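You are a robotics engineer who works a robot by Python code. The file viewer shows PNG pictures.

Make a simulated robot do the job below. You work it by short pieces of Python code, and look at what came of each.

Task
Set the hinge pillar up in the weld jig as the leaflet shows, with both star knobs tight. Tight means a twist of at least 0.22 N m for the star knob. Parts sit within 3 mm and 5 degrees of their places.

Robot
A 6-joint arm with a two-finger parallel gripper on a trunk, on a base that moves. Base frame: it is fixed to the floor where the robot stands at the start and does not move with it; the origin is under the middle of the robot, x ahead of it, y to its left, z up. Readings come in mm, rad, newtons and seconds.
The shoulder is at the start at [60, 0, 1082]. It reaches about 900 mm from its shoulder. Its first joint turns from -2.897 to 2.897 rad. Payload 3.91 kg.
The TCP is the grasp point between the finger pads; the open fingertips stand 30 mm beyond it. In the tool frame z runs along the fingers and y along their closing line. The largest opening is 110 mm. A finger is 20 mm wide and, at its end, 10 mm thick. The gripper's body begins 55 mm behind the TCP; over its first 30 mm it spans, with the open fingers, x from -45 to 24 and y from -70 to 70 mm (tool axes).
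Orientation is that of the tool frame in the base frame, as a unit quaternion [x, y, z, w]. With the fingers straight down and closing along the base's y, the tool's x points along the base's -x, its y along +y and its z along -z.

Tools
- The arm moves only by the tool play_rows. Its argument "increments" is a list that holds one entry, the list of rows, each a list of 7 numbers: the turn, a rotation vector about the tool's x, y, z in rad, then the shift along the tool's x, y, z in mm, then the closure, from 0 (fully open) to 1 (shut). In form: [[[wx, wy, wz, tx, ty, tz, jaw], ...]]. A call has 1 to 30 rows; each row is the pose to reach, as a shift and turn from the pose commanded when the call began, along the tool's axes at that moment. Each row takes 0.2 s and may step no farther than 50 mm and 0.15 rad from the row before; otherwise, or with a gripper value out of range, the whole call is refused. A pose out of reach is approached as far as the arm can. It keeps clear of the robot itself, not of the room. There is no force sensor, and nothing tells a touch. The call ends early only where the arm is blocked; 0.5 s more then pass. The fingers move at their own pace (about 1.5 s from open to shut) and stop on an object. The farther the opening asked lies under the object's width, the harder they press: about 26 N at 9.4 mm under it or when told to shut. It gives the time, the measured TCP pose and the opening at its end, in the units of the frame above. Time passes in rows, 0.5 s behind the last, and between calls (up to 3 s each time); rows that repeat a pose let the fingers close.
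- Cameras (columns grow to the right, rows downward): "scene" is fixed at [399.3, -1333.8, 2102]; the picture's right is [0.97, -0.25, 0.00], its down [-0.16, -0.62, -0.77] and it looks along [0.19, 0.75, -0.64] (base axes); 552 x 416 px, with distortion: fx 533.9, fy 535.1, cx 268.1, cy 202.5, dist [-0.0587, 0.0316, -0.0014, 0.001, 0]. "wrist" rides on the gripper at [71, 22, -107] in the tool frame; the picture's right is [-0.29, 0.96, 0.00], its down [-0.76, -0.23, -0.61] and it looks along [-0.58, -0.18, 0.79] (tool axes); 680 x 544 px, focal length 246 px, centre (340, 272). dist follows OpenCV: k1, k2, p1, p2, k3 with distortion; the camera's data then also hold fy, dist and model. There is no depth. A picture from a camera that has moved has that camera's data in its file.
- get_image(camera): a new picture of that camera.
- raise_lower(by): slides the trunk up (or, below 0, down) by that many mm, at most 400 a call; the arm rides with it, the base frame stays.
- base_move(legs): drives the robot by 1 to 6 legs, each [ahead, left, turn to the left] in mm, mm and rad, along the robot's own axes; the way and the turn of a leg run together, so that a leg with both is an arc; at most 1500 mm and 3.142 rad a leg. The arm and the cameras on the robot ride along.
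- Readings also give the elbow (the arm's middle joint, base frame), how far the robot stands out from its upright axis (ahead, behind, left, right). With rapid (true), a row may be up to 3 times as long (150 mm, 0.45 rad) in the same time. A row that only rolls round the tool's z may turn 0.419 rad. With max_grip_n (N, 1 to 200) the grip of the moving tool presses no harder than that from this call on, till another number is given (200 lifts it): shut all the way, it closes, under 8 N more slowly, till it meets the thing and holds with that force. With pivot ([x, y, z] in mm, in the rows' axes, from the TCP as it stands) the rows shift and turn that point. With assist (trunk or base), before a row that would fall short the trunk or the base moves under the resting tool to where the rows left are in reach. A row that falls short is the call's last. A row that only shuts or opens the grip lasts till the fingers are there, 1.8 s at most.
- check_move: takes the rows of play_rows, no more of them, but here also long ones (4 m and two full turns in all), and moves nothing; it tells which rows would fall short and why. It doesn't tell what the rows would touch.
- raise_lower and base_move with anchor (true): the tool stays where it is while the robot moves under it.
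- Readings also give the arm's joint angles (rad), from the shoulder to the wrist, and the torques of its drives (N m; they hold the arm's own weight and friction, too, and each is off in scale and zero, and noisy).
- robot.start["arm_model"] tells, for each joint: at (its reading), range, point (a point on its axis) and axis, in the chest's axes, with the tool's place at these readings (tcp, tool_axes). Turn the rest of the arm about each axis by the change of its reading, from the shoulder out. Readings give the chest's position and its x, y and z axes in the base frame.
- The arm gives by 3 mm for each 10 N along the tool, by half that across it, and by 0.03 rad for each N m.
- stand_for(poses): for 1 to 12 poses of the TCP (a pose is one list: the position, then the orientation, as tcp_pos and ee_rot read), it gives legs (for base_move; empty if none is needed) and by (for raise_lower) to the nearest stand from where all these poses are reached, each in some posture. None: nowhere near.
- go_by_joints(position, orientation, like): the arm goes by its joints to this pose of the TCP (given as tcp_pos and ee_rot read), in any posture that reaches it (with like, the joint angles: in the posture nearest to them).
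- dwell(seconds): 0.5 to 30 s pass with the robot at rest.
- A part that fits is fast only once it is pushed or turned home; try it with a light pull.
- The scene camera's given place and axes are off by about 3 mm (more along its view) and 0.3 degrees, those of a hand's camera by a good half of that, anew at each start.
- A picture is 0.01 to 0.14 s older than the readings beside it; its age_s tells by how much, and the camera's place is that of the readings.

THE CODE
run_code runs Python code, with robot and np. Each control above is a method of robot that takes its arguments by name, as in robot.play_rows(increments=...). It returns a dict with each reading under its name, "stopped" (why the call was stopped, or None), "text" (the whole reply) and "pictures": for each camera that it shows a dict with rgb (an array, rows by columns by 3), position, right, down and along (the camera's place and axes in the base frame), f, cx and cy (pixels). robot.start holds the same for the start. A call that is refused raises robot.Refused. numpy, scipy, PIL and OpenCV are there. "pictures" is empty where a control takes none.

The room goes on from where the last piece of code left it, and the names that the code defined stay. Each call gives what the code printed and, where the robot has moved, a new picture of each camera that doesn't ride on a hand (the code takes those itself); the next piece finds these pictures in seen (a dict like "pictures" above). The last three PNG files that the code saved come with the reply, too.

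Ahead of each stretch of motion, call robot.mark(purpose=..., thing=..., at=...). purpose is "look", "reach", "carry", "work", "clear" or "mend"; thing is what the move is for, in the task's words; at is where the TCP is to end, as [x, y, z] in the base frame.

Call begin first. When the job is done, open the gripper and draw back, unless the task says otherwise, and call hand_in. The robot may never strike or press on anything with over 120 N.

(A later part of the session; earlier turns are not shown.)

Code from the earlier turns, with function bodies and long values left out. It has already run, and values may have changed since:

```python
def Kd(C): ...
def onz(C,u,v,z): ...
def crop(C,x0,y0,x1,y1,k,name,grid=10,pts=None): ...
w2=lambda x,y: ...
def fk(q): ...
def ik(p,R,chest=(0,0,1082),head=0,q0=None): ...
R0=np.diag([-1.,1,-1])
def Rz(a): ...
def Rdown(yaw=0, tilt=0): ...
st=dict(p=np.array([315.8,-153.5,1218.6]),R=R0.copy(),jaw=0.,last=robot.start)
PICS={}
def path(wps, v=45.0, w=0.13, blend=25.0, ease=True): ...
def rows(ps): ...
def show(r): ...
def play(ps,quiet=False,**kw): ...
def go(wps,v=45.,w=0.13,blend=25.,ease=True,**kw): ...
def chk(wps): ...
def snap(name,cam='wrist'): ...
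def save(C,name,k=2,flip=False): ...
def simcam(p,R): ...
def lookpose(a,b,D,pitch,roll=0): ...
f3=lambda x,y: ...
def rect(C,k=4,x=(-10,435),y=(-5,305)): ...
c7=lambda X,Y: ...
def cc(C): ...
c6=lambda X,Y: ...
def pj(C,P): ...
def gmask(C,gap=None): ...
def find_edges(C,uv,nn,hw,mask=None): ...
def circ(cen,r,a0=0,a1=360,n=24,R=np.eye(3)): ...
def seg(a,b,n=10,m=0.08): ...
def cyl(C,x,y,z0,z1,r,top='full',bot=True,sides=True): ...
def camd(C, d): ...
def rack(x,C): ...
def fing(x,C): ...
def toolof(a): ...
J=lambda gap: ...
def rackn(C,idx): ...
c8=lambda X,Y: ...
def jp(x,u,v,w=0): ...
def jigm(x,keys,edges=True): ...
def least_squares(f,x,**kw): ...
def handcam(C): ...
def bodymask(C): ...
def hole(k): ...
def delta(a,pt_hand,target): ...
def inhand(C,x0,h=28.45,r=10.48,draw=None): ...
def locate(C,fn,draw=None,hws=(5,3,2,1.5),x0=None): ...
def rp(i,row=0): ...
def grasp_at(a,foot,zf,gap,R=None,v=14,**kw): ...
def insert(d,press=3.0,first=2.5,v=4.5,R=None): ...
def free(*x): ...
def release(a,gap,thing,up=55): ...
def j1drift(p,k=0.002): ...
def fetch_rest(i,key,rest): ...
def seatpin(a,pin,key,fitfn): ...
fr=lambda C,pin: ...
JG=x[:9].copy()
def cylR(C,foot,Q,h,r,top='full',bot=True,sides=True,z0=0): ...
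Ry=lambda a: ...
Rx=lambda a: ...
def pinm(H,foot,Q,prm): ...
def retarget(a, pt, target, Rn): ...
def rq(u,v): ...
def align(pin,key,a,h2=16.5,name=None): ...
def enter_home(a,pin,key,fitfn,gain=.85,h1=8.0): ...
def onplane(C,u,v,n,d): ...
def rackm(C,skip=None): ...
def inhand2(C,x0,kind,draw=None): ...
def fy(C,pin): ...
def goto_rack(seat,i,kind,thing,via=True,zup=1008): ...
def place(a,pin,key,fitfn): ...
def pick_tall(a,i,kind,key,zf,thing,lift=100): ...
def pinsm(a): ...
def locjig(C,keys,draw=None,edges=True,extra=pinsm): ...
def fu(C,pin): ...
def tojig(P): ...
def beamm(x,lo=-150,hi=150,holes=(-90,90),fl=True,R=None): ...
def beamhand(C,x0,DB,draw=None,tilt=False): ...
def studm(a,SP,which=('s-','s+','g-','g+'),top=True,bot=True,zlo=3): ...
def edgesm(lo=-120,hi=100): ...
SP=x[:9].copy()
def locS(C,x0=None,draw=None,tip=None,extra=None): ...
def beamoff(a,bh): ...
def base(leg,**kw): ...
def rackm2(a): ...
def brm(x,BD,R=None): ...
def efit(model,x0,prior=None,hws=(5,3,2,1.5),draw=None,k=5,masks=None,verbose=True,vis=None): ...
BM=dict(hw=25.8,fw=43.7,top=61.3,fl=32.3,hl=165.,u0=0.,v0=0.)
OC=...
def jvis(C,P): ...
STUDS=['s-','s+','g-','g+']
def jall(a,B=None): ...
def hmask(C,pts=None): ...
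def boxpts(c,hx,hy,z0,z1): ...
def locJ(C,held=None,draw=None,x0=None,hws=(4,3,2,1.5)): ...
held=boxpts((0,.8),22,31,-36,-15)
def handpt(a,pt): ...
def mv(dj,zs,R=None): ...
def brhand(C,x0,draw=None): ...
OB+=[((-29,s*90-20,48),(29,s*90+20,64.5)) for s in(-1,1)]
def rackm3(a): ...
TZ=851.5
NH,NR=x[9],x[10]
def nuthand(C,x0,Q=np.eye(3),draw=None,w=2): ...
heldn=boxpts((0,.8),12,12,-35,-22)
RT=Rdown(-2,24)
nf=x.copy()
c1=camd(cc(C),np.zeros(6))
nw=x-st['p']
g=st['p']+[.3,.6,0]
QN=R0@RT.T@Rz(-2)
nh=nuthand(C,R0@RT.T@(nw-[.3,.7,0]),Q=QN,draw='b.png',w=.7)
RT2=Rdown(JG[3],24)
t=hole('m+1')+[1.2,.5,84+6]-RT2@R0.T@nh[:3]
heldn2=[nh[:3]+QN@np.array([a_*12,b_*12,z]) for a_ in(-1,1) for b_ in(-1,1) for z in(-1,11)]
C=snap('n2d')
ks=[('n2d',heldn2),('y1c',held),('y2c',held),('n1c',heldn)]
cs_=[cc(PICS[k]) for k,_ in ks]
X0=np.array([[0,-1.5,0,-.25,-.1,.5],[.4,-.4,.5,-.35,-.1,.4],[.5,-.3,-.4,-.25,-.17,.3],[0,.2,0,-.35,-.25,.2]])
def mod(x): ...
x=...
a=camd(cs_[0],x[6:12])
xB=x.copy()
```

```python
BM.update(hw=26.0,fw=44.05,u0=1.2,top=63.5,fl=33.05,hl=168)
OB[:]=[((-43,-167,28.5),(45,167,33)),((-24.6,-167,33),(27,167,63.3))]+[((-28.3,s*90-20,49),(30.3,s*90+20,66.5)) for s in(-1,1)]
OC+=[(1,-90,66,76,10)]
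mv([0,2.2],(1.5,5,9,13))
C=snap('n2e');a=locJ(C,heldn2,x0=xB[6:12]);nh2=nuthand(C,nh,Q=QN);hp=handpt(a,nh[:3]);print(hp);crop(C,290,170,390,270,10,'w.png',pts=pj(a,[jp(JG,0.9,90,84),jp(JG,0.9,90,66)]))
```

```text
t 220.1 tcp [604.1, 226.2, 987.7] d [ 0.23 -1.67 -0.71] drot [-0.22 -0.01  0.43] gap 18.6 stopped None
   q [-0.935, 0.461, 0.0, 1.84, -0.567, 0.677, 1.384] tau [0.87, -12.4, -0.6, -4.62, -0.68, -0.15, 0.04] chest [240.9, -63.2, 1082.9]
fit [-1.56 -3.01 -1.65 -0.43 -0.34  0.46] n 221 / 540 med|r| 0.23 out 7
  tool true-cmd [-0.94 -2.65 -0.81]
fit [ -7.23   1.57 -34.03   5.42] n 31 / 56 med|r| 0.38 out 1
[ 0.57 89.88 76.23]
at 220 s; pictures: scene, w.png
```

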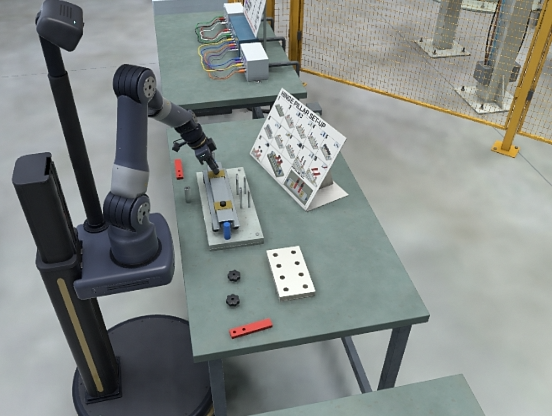

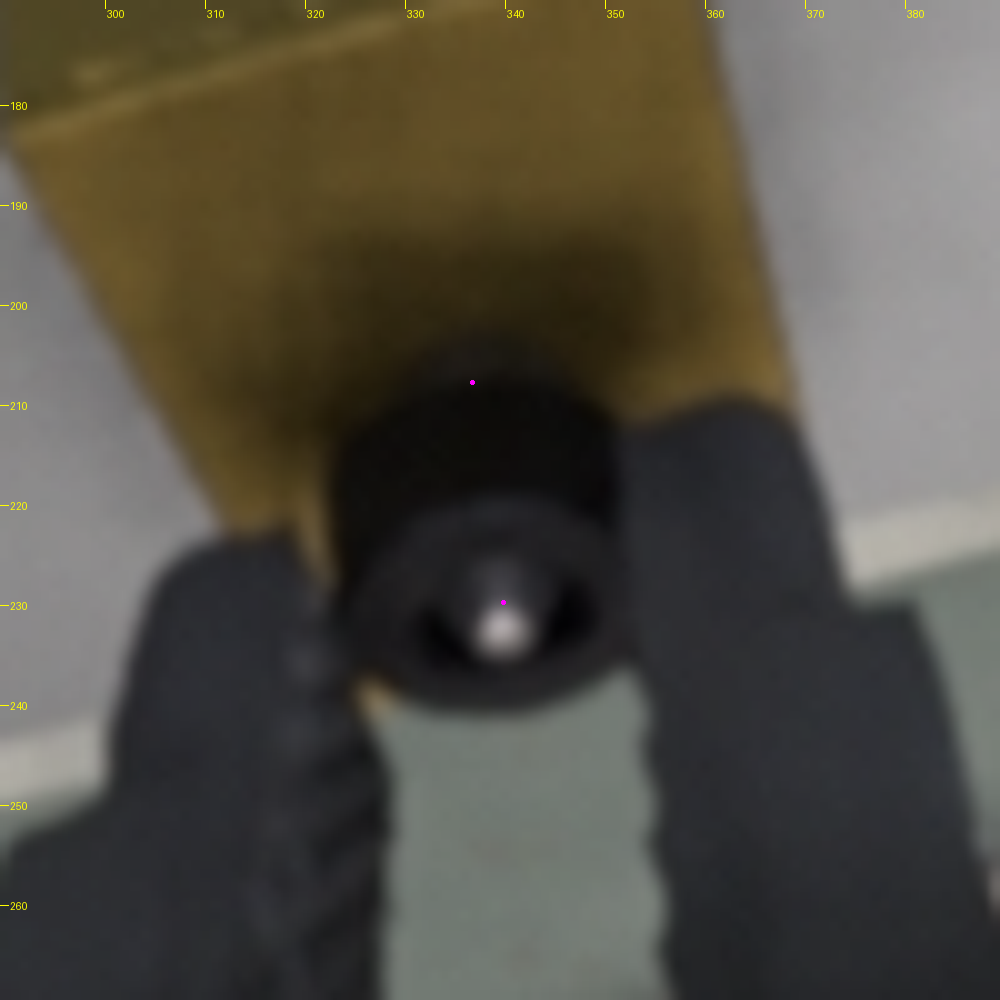

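```python
mv([.3,0],(4,8,11))
C=snap('n2f');a=locJ(C,heldn2,x0=PICS['n2e']['x']+[0,0,1.5,0,0,0]);hp=handpt(a,nh[:3]);print(hp);crop(C,290,170,390,270,10,'w.png')
aS=a
tj=PICS['j1']['true'];ty=camd(cs_[1],xB[12:18])
s1=onz(tj,*w2(1116,216),TZ+63);s2=onz(ty,*w2(986,253),TZ+63);print(s1,s2)
def spm(C,x,y,z0,h,r,ri): return cyl(C,x,y,z0,z0+h,r,top='full')+[circ((x,y,z0+h),ri,n=16)]
x1=efit(lambda x:[(tj,spm(tj,x[0],x[1],TZ,*x[2:]))],[s1[0],s1[1],63,11,5],hws=(8,5,3,1.5),draw='a.png',k=6)
x2=efit(lambda x:[(ty,spm(ty,x[0],x[1],TZ,*x[2:]))],[s2[0],s2[1],63,11,5],hws=(8,5,3,1.5),draw='b.png',k=6)
```

```text
t 220.8 tcp [603.4, 225.7, 982.1] d [-0.77 -2.16  4.69] drot [-0.34 -0.25  0.41] gap 18.6 stopped None
   q [-0.937, 0.476, 0.0, 1.847, -0.59, 0.658, 1.412] tau [2.36, -7.49, -0.62, -2.64, -0.22, -0.28, -0.02] chest [240.0, -63.9, 1081.8]
fit [-2.18 -3.63  2.14 -0.35 -0.5   0.49] n 201 / 540 med|r| 0.19 out 9
  tool true-cmd [-1.36 -3.13  3.24]
[ 0.56 89.44 69.3 ]
[624.17 405.62 914.5 ] [500.43 208.72 914.5 ]
fit [624.51 404.94  63.92  10.42   4.86] n 59 / 66 med|r| 0.29 out 4
fit [501.14 208.71  64.81  10.43   4.85] n 60 / 66 med|r| 0.12 out 0
at 221 s; pictures: scene, w.png, a.png, b.png
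```

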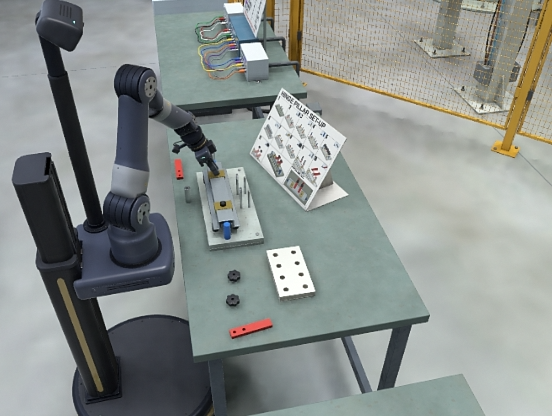

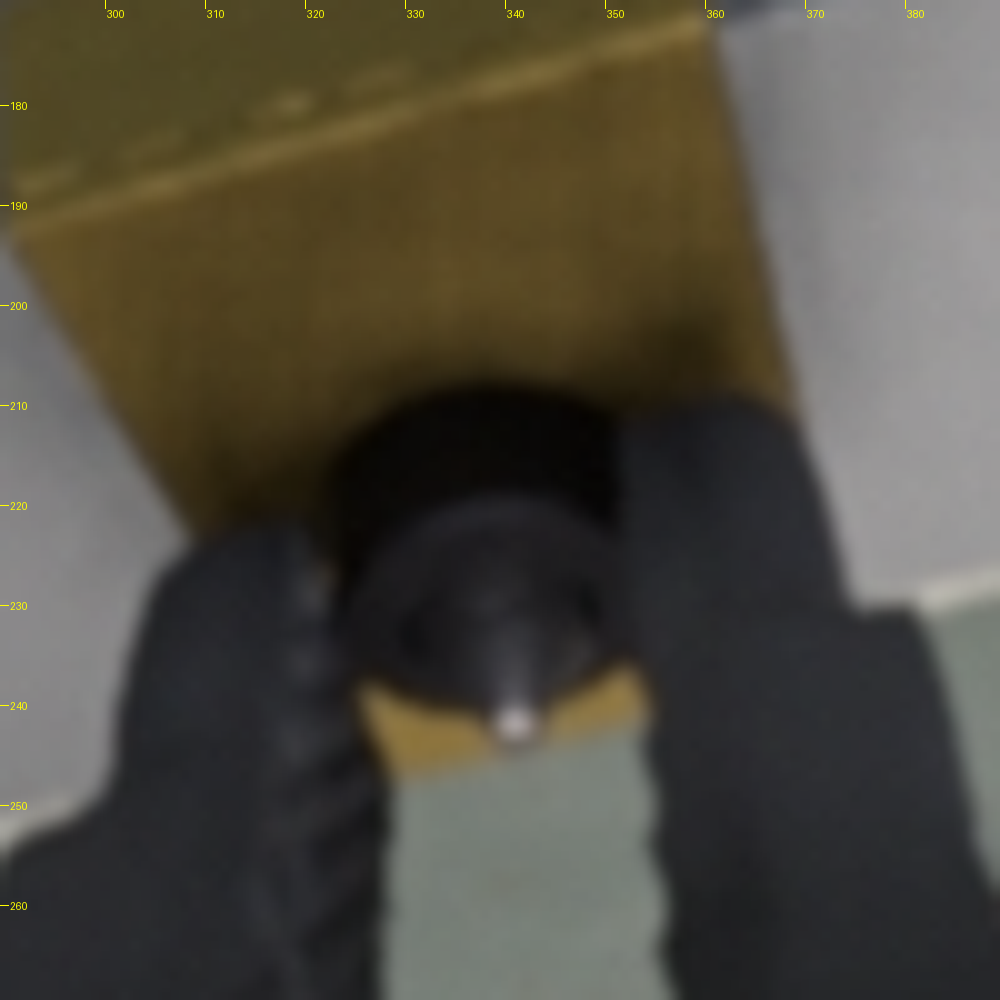

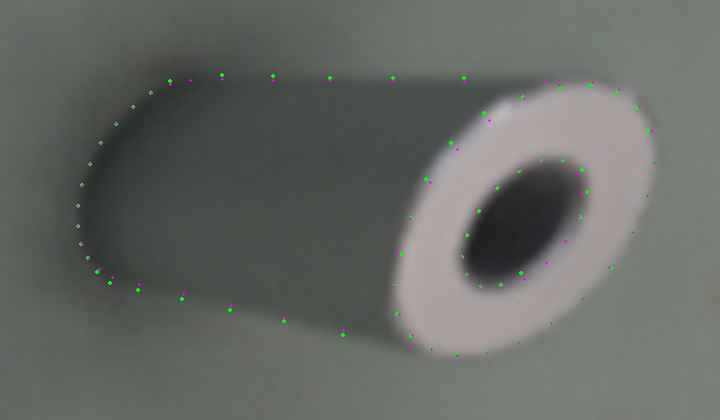

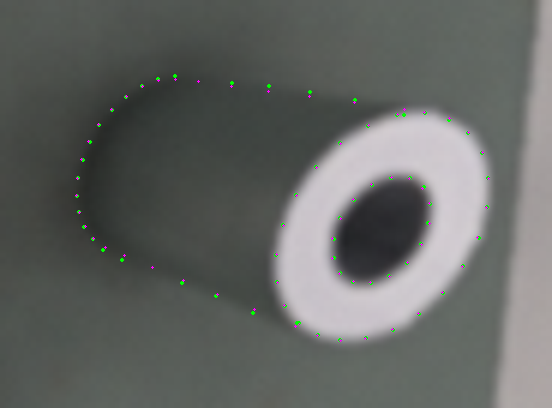

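```python
RD=Rdown(JG[3]-.35);OC+=[(1,90,66,76,10)]
seat=st['p']+[0,0,4.2]
robot.mark(purpose='clear',thing='weld nut',at=(seat+[0,0,40]).tolist())
play([(seat,RT2,1.),(seat,RT2,J(33))],quiet=True)
sp1=np.array([624.5,405,TZ]);SH,SR,SI=64.,10.45,4.85
robot.mark(purpose='reach',thing='spacer',at=(sp1+[0,0,54]).tolist())
go([(seat+[0,0,35],RT2,J(33),20),(sp1+[-3,-12,158],RD,J(36)),(sp1+[0,1.5,105],RD,J(36),20)],blend=18)
C=snap('p1a');c0=camd(cc(C),np.zeros(6));save(C,'w.png')
x=efit(lambda x:[(c0,spm(c0,x[0],x[1],x[2],SH,SR,SI))],sp1+[0,2,1],lambda x:(x[2]-TZ+(st['last']['tcp_pos'][2]-st['p'][2]))*.5,hws=(8,5,3,2,1.5),draw='a.png',k=8)
```

```text
t 224.0 tcp [625.3, 403.6, 954.0] d [ 0.8 -2.9 -2.5] drot [-0.24 -0.22  0.3 ] gap 35.7 stopped None
   q [-0.974, 0.923, 0.0, 1.07, -0.003, 1.145, 1.014] tau [0.17, -21.47, -0.58, -5.92, 0.01, -0.14, 0.03] chest [242.7, -61.8, 1081.2]
fit [623.67 411.31 854.41] n 65 / 66 med|r| 0.31 out 3
at 224 s; pictures: scene, w.png, a.png
```

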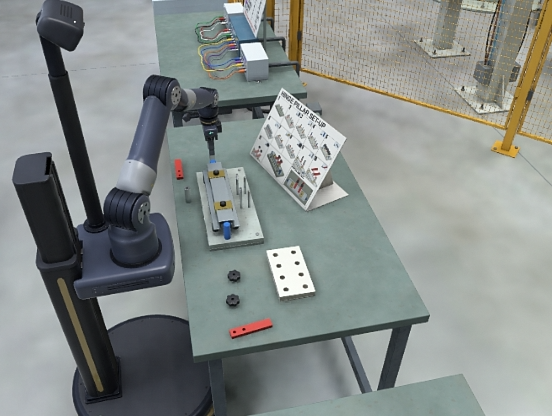

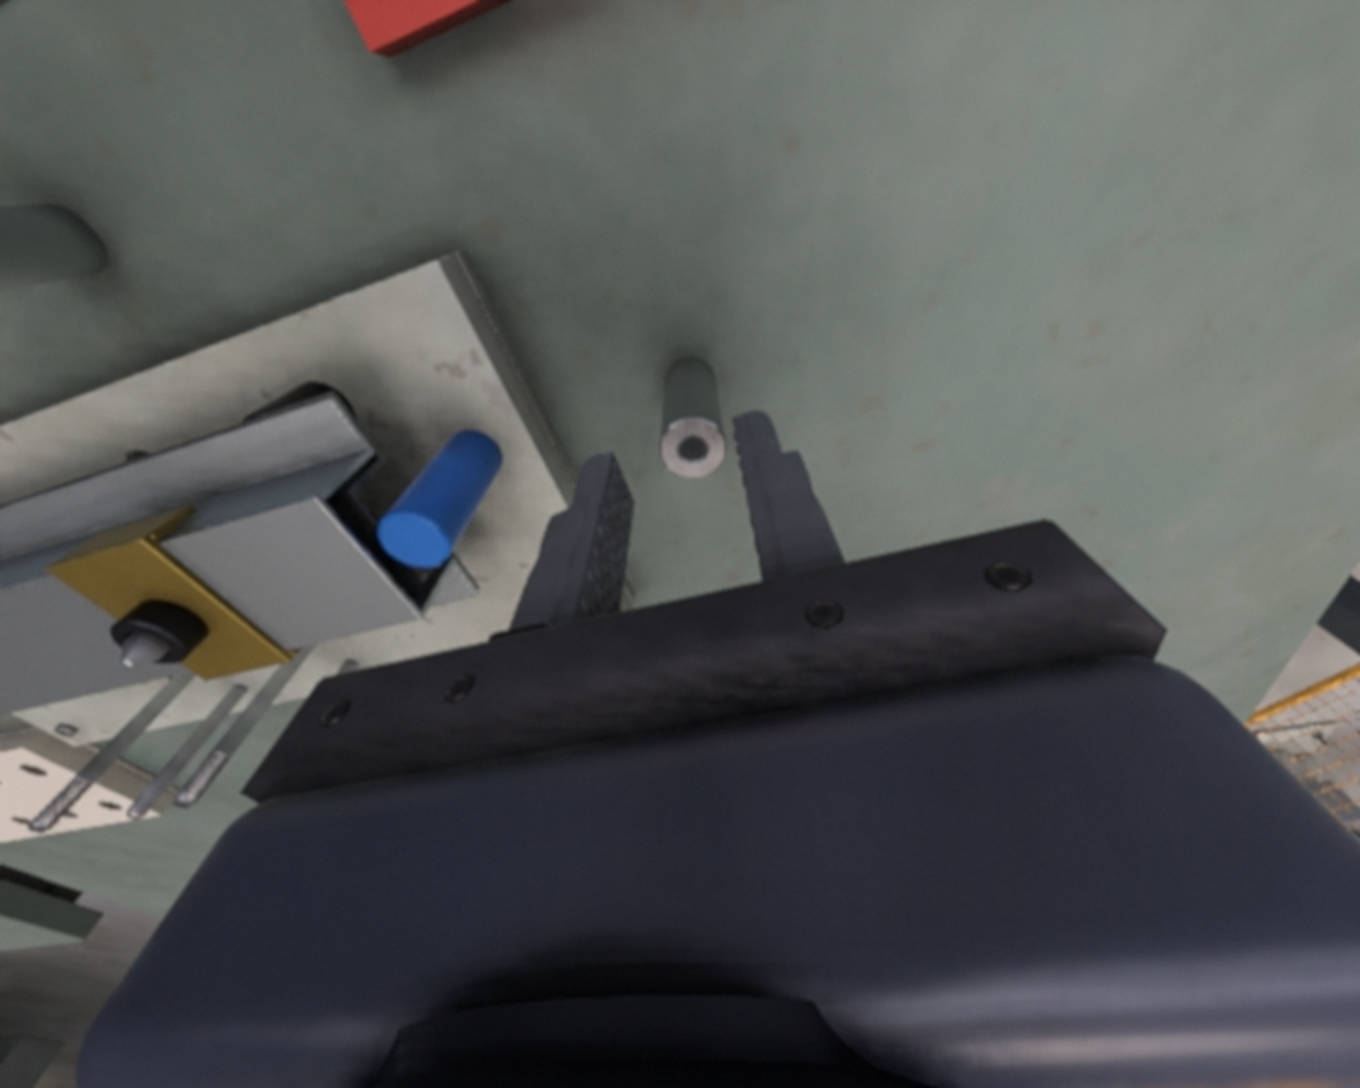

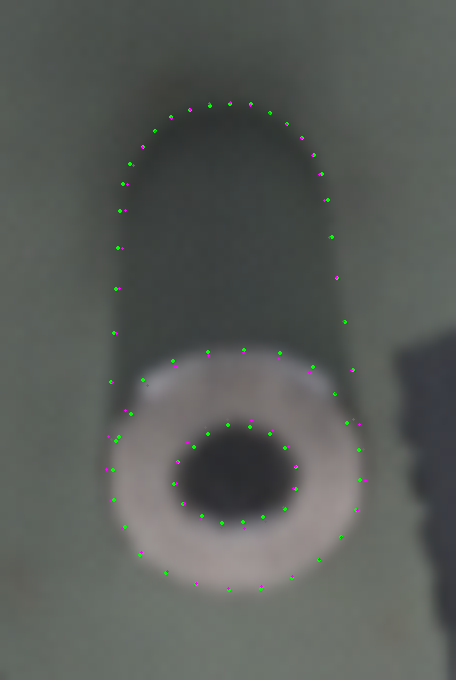

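```python
a=locJ(C,x0=[0,-5.5,-2.5,-.35,-.2,.4],hws=(6,4,2,1.5),draw='b.png')
def spm(C,x,y,z0,h,r,rt,ri,inner=True): return cyl(C,x,y,z0,z0+h-1,r,top=None)+[circ((x,y,z0+h),rt)]+([circ((x,y,z0+h),ri,n=16)] if inner else [])
x=efit(lambda x:[(a,spm(a,x[0],x[1],TZ,*x[2:6])),(ty,spm(ty,x[6],x[7],TZ,*x[2:6]))],[624.5,405,64,10.8,10.3,4.8,501,208.7],hws=(3,2,1.5))
sp1=np.array([x[0],x[1],TZ]);SD=x[2:6].copy();sp2=np.array([x[6],x[7],TZ])
grasp_at(a,sp1,54,34,v=16)
def sphand(C,x0,draw=None,w=1.):
    H=handcam(C)
    return efit(lambda x:[(H,spm(H,x[0],x[1],x[2],*SD))],x0,lambda x:(x[2]-x0[2])*w,masks=[bodymask(H)],draw=draw,k=8,hws=(4,2,1.5))
C=snap('p1b');a=locJ(C,boxpts((0,.8),12,12,-56,12),x0=PICS['p1a']['x']);p,R=toolof(a);f=R0@R.T@(sp1-p);print('foot in hand',f);sh=sphand(C,f,draw='a.png')
```

```text
fit [-1.71 -5.16 -4.7  -0.3  -0.49  0.54] n 210 / 540 med|r| 0.17 out 10
  tool true-cmd [-0.57 -5.05 -3.97]
fit [623.42 405.94  63.1   10.72  10.49   4.84 500.37 209.19] n 119 / 132 med|r| 0.23 out 2
t 225.7 tcp [626.0, 406.5, 908.1] d [ 2.21 -3.9  -1.37] drot [-0.12 -0.11  0.53] gap 21.2 stopped None
   q [-0.977, 1.004, 0.0, 1.072, -0.005, 1.066, 1.018] tau [0.26, -22.41, -0.58, -5.69, 0.0, -0.11, 0.02] chest [242.7, -61.9, 1081.2]
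fit [-1.01 -6.25 -2.57  0.31 -0.5   0.65] n 102 / 540 med|r| 0.23 out 10
  tool true-cmd [ 0.21 -4.88 -2.09]
foot in hand [ -1.07   0.07 -55.88]
fit [ -0.73   0.13 -55.9 ] n 16 / 66 med|r| 0.39 out 2
at 226 s; pictures: scene, b.png, a.png
```

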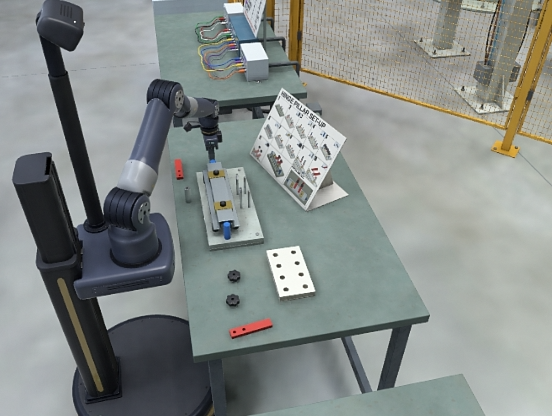

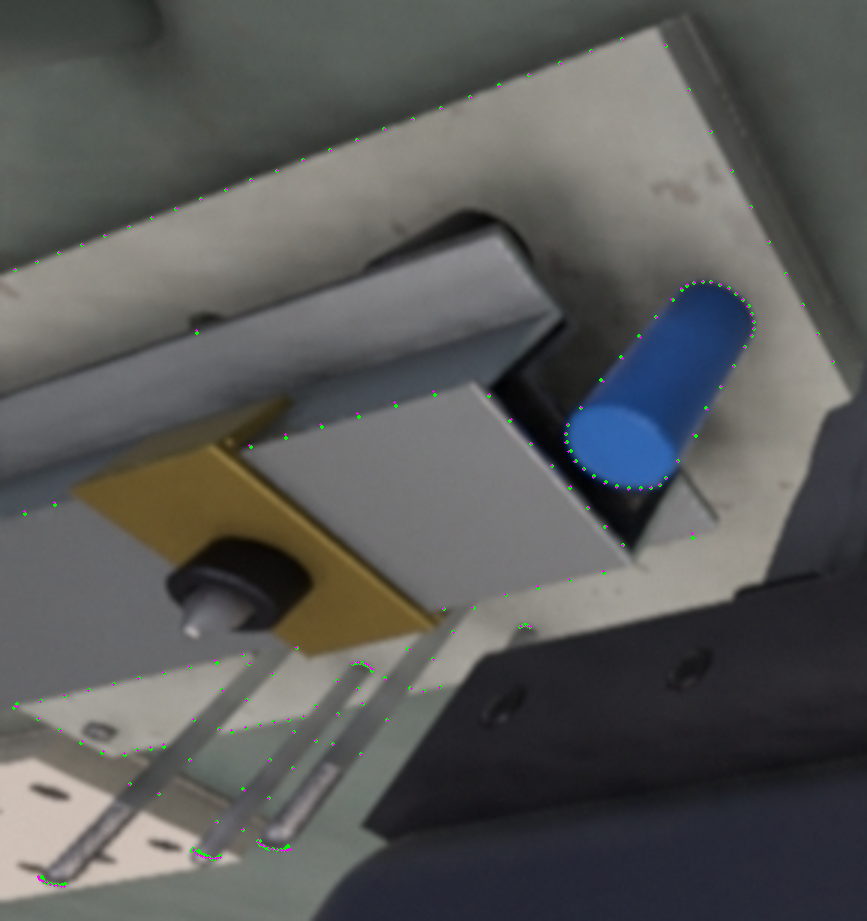

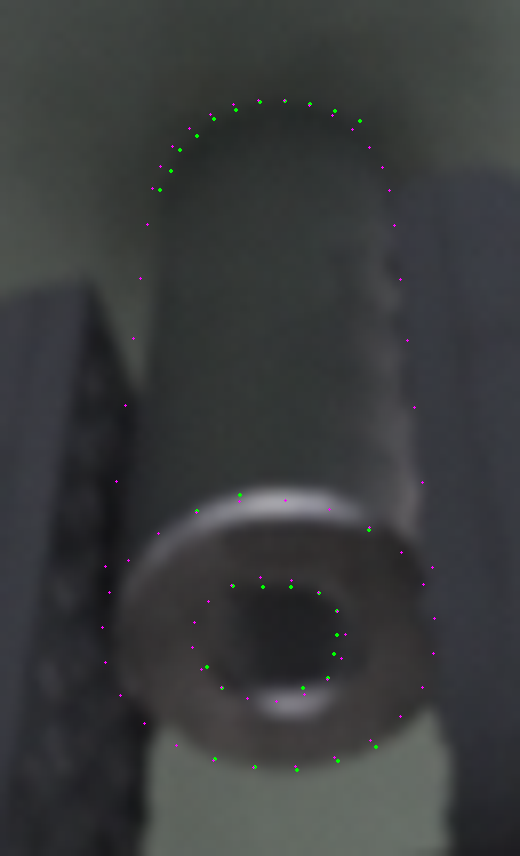

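```python
sh=np.array([-.7,.75,-55.5]);g=st['p'].copy()
t=jp(JG,70,40,98)-sh+[0,2.5,1]
robot.mark(purpose='carry',thing='spacer',at=(jp(JG,70,40,0)-sh).tolist())
go([(g+[0,0,30],RD,1,20),(g+[5,-15,140],RD,1,35),(t+[-3,15,20],RD,1),(t,RD,1,10)],blend=22)
helds=boxpts((0,.8),11.5,11.5,-57,11)
C=snap('p1c');a=locJ(C,helds,x0=[-.5,-3,-1.5,-.3,-.2,.4],draw='b.png');sh2=sphand(C,sh,draw='a.png');print(handpt(a,sh2));crop(C,290,150,390,290,9,'w.png',pts=np.vstack([pj(a,circ(jp(JG,70,40,w),3.8,n=12)[0]) for w in(0,91.7)]))
```

```text
t 228.8 tcp [679.4, 172.4, 1033.0] d [ 1.29 -2.3   1.1 ] drot [-0.35 -0.11  0.42] gap 21.2 stopped None
   q [-0.567, 0.525, 0.0, 1.497, -0.005, 1.119, 0.607] tau [-0.23, -16.33, -0.62, -6.41, -0.04, 0.02, 0.07] chest [242.2, -63.0, 1081.3]
fit [-0.58 -2.63  0.11 -0.3  -0.41  0.6 ] n 317 / 540 med|r| 0.29 out 16
  tool true-cmd [ 0.45 -2.46  0.75]
fit [  0.36   0.88 -56.85] n 28 / 66 med|r| 0.16 out 1
[71.95 39.95 98.4 ]
at 229 s; pictures: scene, b.png, a.png, w.png
```

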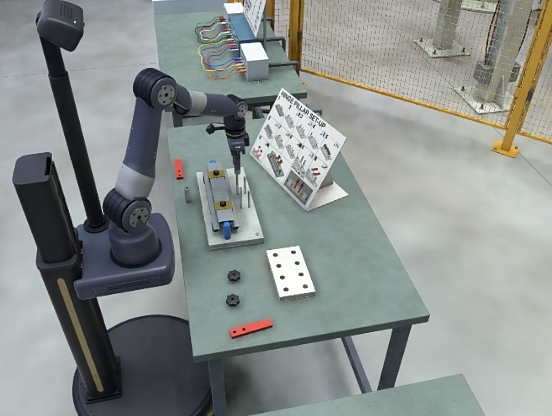

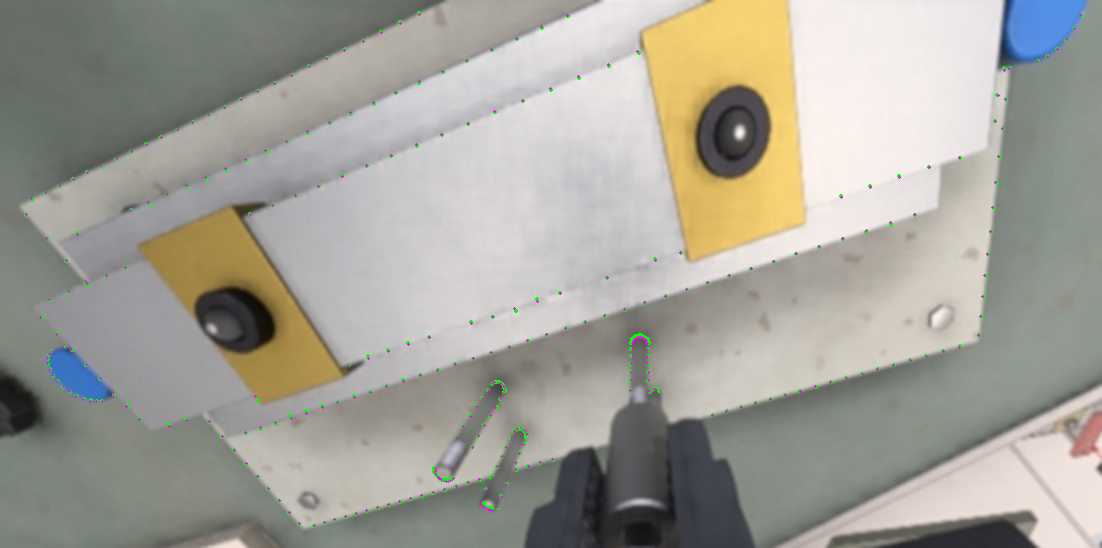

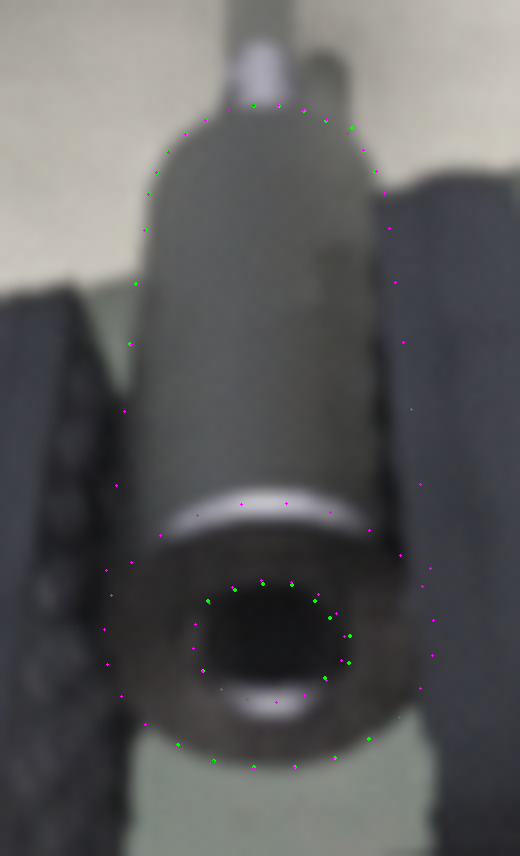

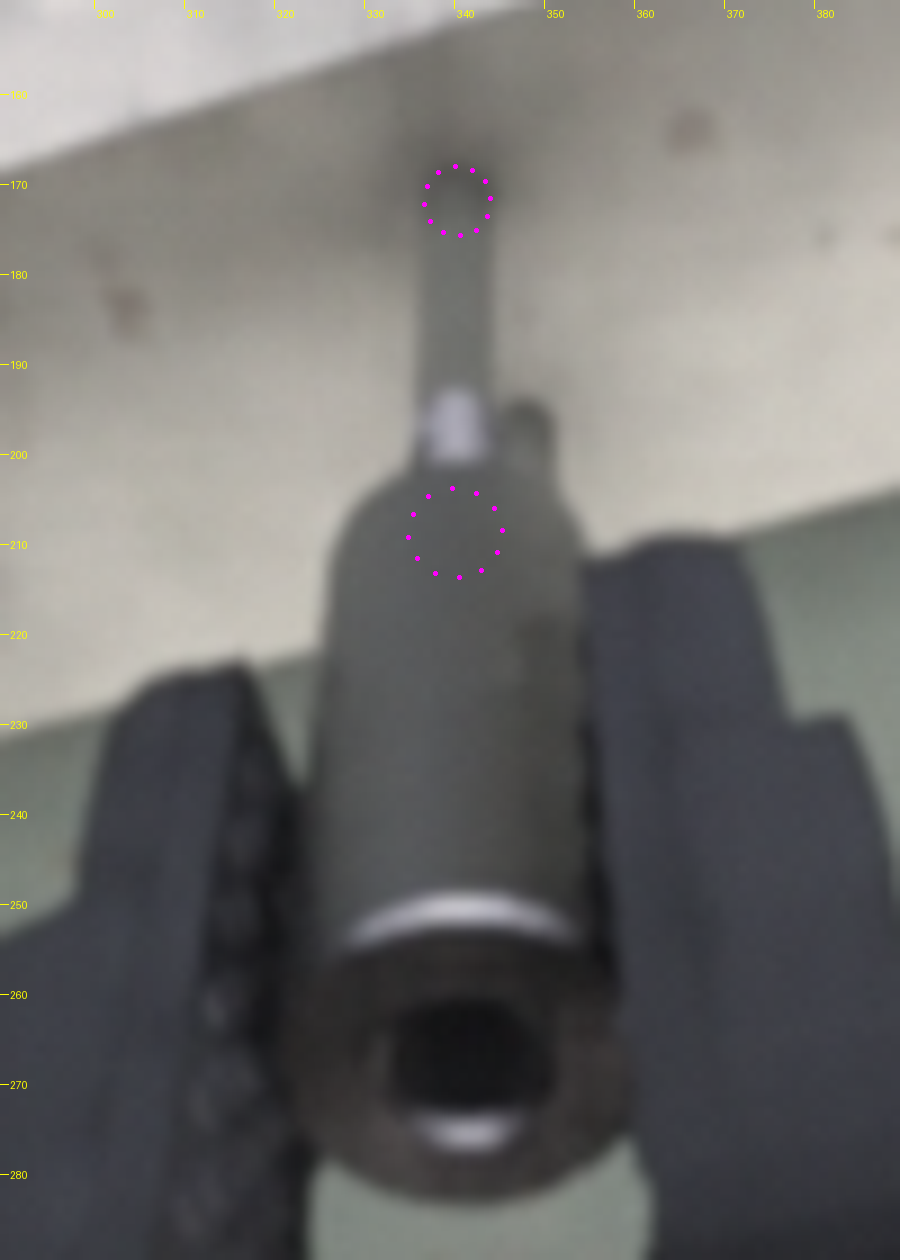

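```python
def studfit(a,C,held,which=STUDS):
    def m(x):
        S_=SP.copy();S_[0]+=x[0];S_[4]+=x[0];S_[8]+=x[1];return [(a,studm(a,S_,which))]
    return efit(m,[0,0],masks=[hmask(C,held)],vis=jvis,hws=(2,1.5))
ds=studfit(a,C,helds)
sh=np.array([0.05,.85,-56.2]);hp=handpt(a,sh);print(hp)
mv([70+ds[0]-hp[0],40+ds[1]-hp[1]],(1.5,3.5,5))
C=snap('p1d');a=locJ(C,helds,x0=PICS['p1c']['x']);ds=studfit(a,C,helds);print(handpt(a,sh))
```

```text
fit [-0.32  0.01] n 106 / 160 med|r| 0.20 out 3
[71.64 39.92 99.05]
t 229.5 tcp [677.4, 171.4, 1028.1] d [ 1.24 -3.48  1.2 ] drot [-0.24 -0.22  0.53] gap 21.2 stopped None
   q [-0.569, 0.527, 0.0, 1.515, -0.005, 1.098, 0.609] tau [0.35, -16.12, -0.66, -5.83, -0.03, -0.1, 0.02] chest [242.2, -63.1, 1081.3]
fit [-1.02 -3.3  -0.04 -0.28 -0.45  0.61] n 308 / 540 med|r| 0.27 out 8
  tool true-cmd [ 0.08 -3.07  0.63]
fit [-0.35  0.02] n 92 / 160 med|r| 0.21 out 1
[69.38 39.4  93.93]
at 230 s; pictures: scene
```

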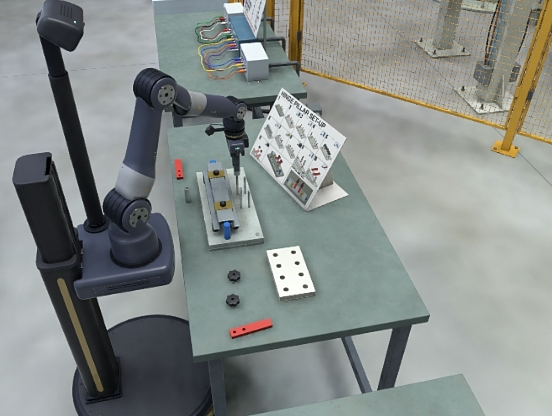

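```python
hp=handpt(a,sh)
mv([(70+ds[0]-hp[0])*.9,(40+ds[1]-hp[1])*.9],(.7,2.5,5,7.5))
C=snap('p1e');a=locJ(C,helds,x0=PICS['p1d']['x']);print(handpt(a,sh));sphand(C,sh)
```

```text
t 230.6 tcp [677.2, 172.1, 1018.1] d [ 0.77 -3.32 -1.3 ] drot [-0.35 -0.11  0.53] gap 21.2 stopped None
   q [-0.571, 0.541, 0.0, 1.525, -0.005, 1.075, 0.611] tau [0.13, -16.06, -0.71, -5.85, -0.02, -0.1, 0.03] chest [242.2, -63.0, 1081.3]
fit [-1.66 -3.42 -1.6  -0.33 -0.41  0.6 ] n 295 / 540 med|r| 0.26 out 17
  tool true-cmd [-0.63 -3.3  -0.95]
[68.9  39.65 84.85]
fit [  0.1    1.1  -56.36] n 31 / 66 med|r| 0.14 out 2
at 231 s; pictures: scene
```

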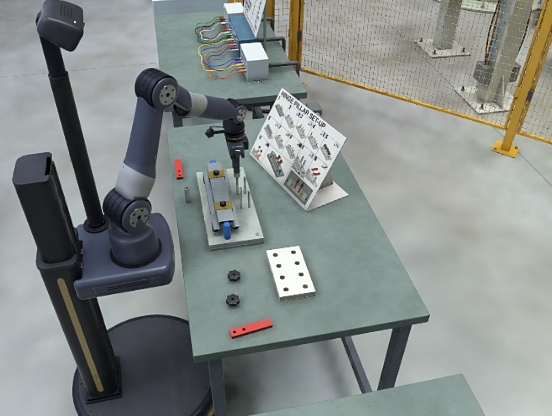

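```python
mv([.6,.3],(4,11,20,30,40))
C=snap('p1f');a=locJ(C,helds,x0=PICS['p1e']['x']);hp=handpt(a,sh);print(hp)
assert hp[2]<48
D=hp[2]+2
mv([(69.7-hp[0])*.7,(40-hp[1])*.7],(6,15,25,34,D-4,D))
C=snap('p1g');a=locJ(C,helds,x0=PICS['p1f']['x']);hp=handpt(a,sh);print(hp);sphand(C,sh);save(C,'w.png')
```

```text
t 232.1 tcp [677.9, 172.3, 979.4] d [ 0.86 -3.39 -0.  ] drot [-0.23 -0.11  0.53] gap 21.2 stopped None
   q [-0.569, 0.606, 0.0, 1.564, -0.003, 0.972, 0.607] tau [0.4, -15.92, -0.68, -5.85, -0.38, -0.14, 0.07] chest [242.1, -62.9, 1081.3]
fit [-1.8  -4.74 -0.4  -0.02 -0.37  0.67] n 207 / 540 med|r| 0.23 out 8
  tool true-cmd [-0.81 -3.95  0.07]
[69.3  39.59 45.87]
t 233.5 tcp [677.1, 171.3, 935.3] d [-0.24 -4.67  3.77] drot [-0.12 -0.23  0.53] gap 21.2 stopped None
   q [-0.569, 0.689, 0.0, 1.59, -0.003, 0.86, 0.609] tau [0.78, -10.28, -0.66, -2.75, -0.02, -0.64, 0.0] chest [239.7, -63.3, 1082.4]
fit [-2.06 -4.4   3.88 -0.03 -0.49  0.71] n 144 / 540 med|r| 0.18 out 0
  tool true-cmd [-0.84 -3.58  4.5 ]
[69.64 40.23  2.43]
fit [ -0.48   0.95 -56.37] n 24 / 66 med|r| 0.24 out 2
at 234 s; pictures: scene, w.png
```

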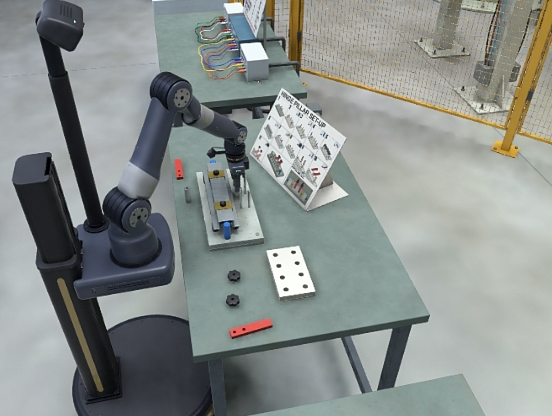

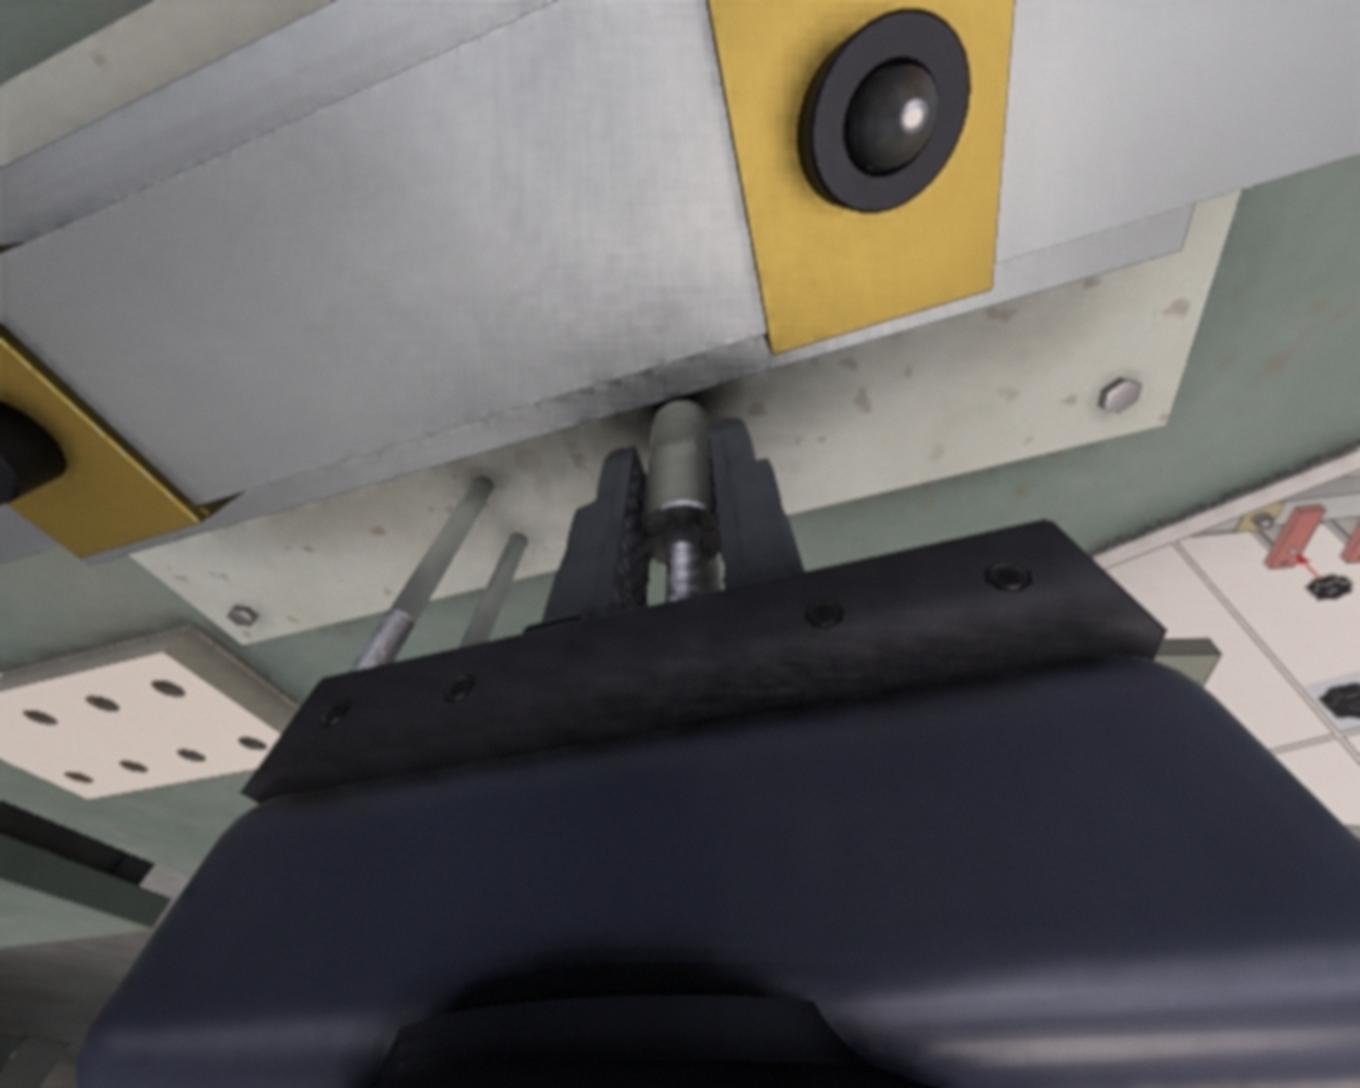

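```python
OC+=[(70,40,0,63,10.5)]
def placed_sp(v):
    def f(a):
        h=jp(JG,70,v,0);return cyl(a,h[0],h[1],h[2],h[2]+62,10.7,top=None)
    return f
seat=st['p']+[0,0,4.0]
robot.mark(purpose='clear',thing='spacer',at=(seat+[0,0,75]).tolist())
play([(seat,RD,1.),(seat,RD,J(33))],quiet=True)
robot.mark(purpose='reach',thing='spacer',at=(sp2+[0,0,54]).tolist())
go([(seat+[0,0,80],RD,J(33),25),(sp2+[8,0,163],RD,J(36)),(sp2+[0,2.5,105],RD,J(36),20)],blend=16)
C=snap('p2a');save(C,'w.png');a=locJ(C,x0=[-.5,-3,0,-.3,-.3,.5],hws=(6,4,2,1.5),draw='b.png')
x=efit(lambda x:[(a,spm(a,x[0],x[1],x[2],*SD))],sp2,lambda x:(x[2]-TZ)*.3,hws=(6,4,2,1.5),draw='a.png',k=8)
```

```text
t 236.8 tcp [501.6, 208.1, 954.9] d [ 1.23 -3.59 -1.6 ] drot [-0.34  0.12  0.19] gap 35.6 stopped None
   q [-0.948, 0.443, 0.0, 1.937, -0.002, 0.764, 0.991] tau [0.64, -12.36, -0.67, -4.21, 0.07, -0.07, -0.03] chest [241.5, -63.1, 1082.5]
fit [-0.59 -3.82 -2.81 -0.25 -0.23  0.35] n 47 / 540 med|r| 0.06 out 0
  tool true-cmd [-0.   -3.85 -2.42]
fit [499.3  209.24 852.05] n 62 / 66 med|r| 0.20 out 4
at 237 s; pictures: scene, w.png, b.png, a.png
```

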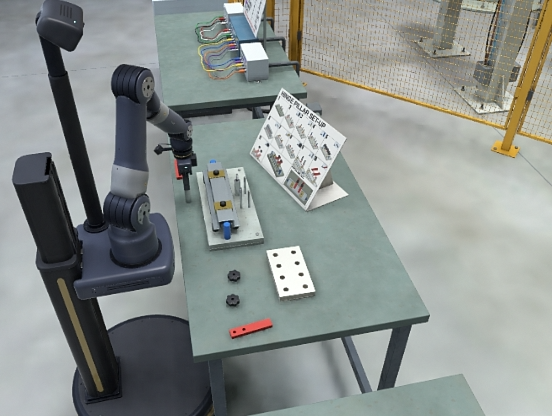

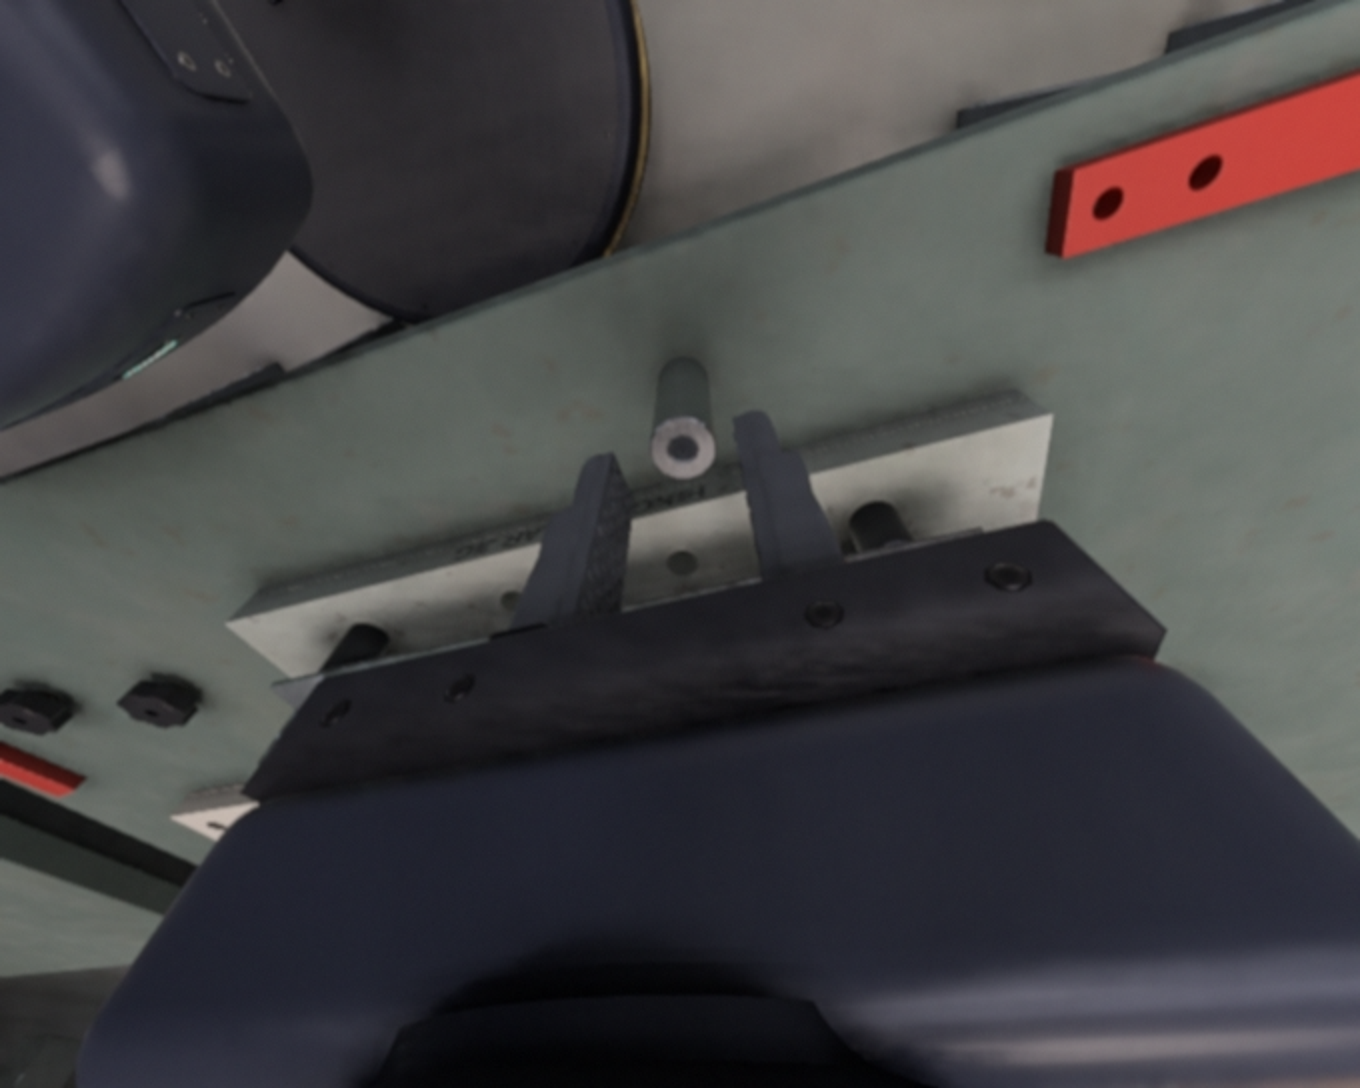

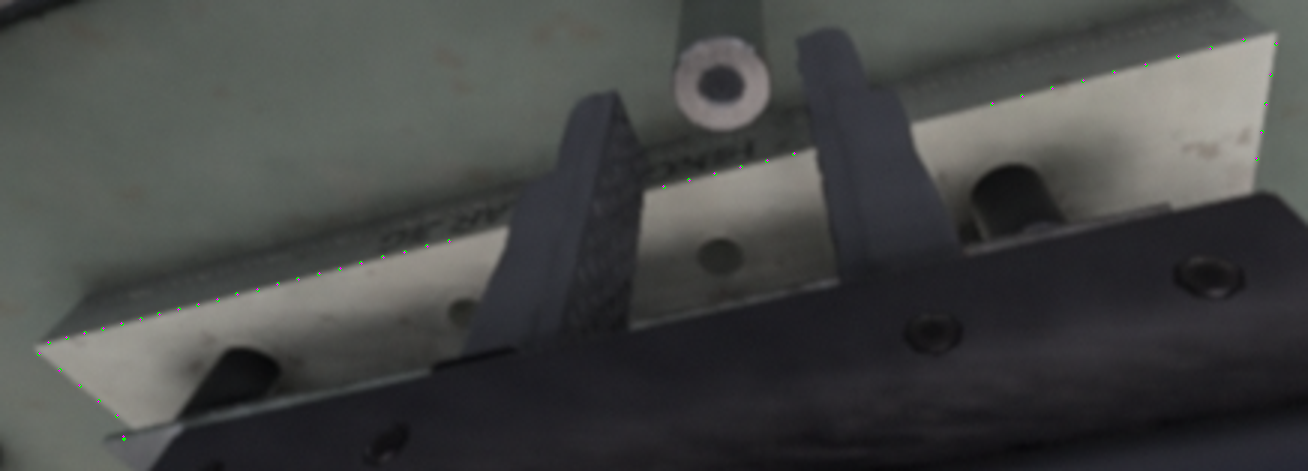

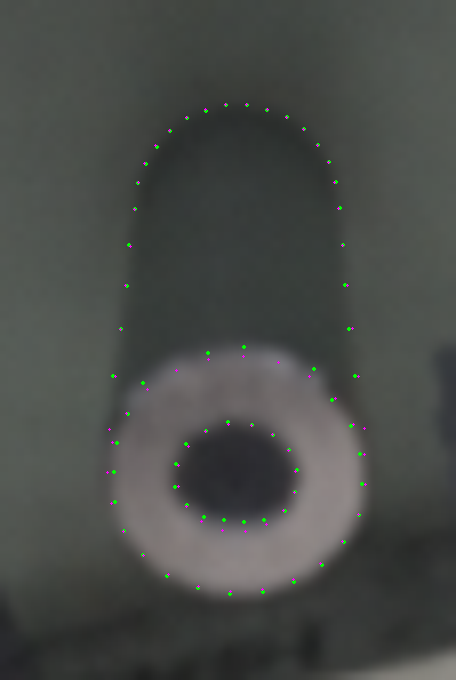

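```python
sp2=np.array([x[0],x[1],TZ])
grasp_at(a,sp2,55,34,v=16)
C=snap('p2b');sh=sphand(C,np.array([0,.8,-56.2]),w=1)
assert 19<st['last']['finger_gap']<23
g=st['p'].copy()
t=jp(JG,69.7,-40,99)-[0,.85,-56.2]+[0,3,0]
robot.mark(purpose='carry',thing='spacer',at=(jp(JG,70,-40,56)).tolist())
go([(g+[0,0,30],RD,1,20),(g+[5,-5,140],RD,1,35),(t+[-12,6,18],RD,1),(t,RD,1,10)],blend=20)
C=snap('p2c');a=locJ(C,helds,x0=[-.8,-3,0,-.3,-.3,.5],draw='b.png');sh2=sphand(C,np.array([0,.8,-56.2]),draw='a.png');ds=studfit(a,C,helds);print(handpt(a,sh2))
sphand(PICS['p1c'],np.array([0,.8,-56.2]))
```

```text
t 238.7 tcp [500.8, 208.9, 907.2] d [ 1.46 -3.56 -1.72] drot [-0.11  0.    0.19] gap 21.3 stopped None
   q [-0.948, 0.564, 0.0, 1.969, 0.002, 0.609, 0.99] tau [0.15, -12.63, -0.61, -3.46, -0.01, -0.1, 0.02] chest [241.5, -63.1, 1082.5]
fit [  0.31   0.81 -56.17] n 13 / 66 med|r| 0.15 out 0
t 241.8 tcp [674.0, 90.4, 1033.0] d [ 0.67 -4.81  0.4 ] drot [-0.47 -0.33  0.08] gap 21.3 stopped None
   q [-0.407, 0.426, 0.0, 1.646, -0.009, 1.068, 0.454] tau [0.2, -13.47, -0.69, -6.22, -0.06, -0.08, 0.01] chest [241.9, -63.5, 1082.5]
fit [-1.71 -3.17 -0.17 -0.46 -0.53  0.31] n 245 / 540 med|r| 0.23 out 7
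  tool true-cmd [-0.58 -3.65  0.7 ]
fit [ -0.45   1.08 -56.37] n 33 / 66 med|r| 0.16 out 2
fit [-0.22 -0.04] n 69 / 160 med|r| 0.34 out 5
[ 69.29 -40.87  99.51]
fit [  0.31   0.9  -56.76] n 28 / 66 med|r| 0.17 out 0
at 242 s; pictures: scene, b.png, a.png
```

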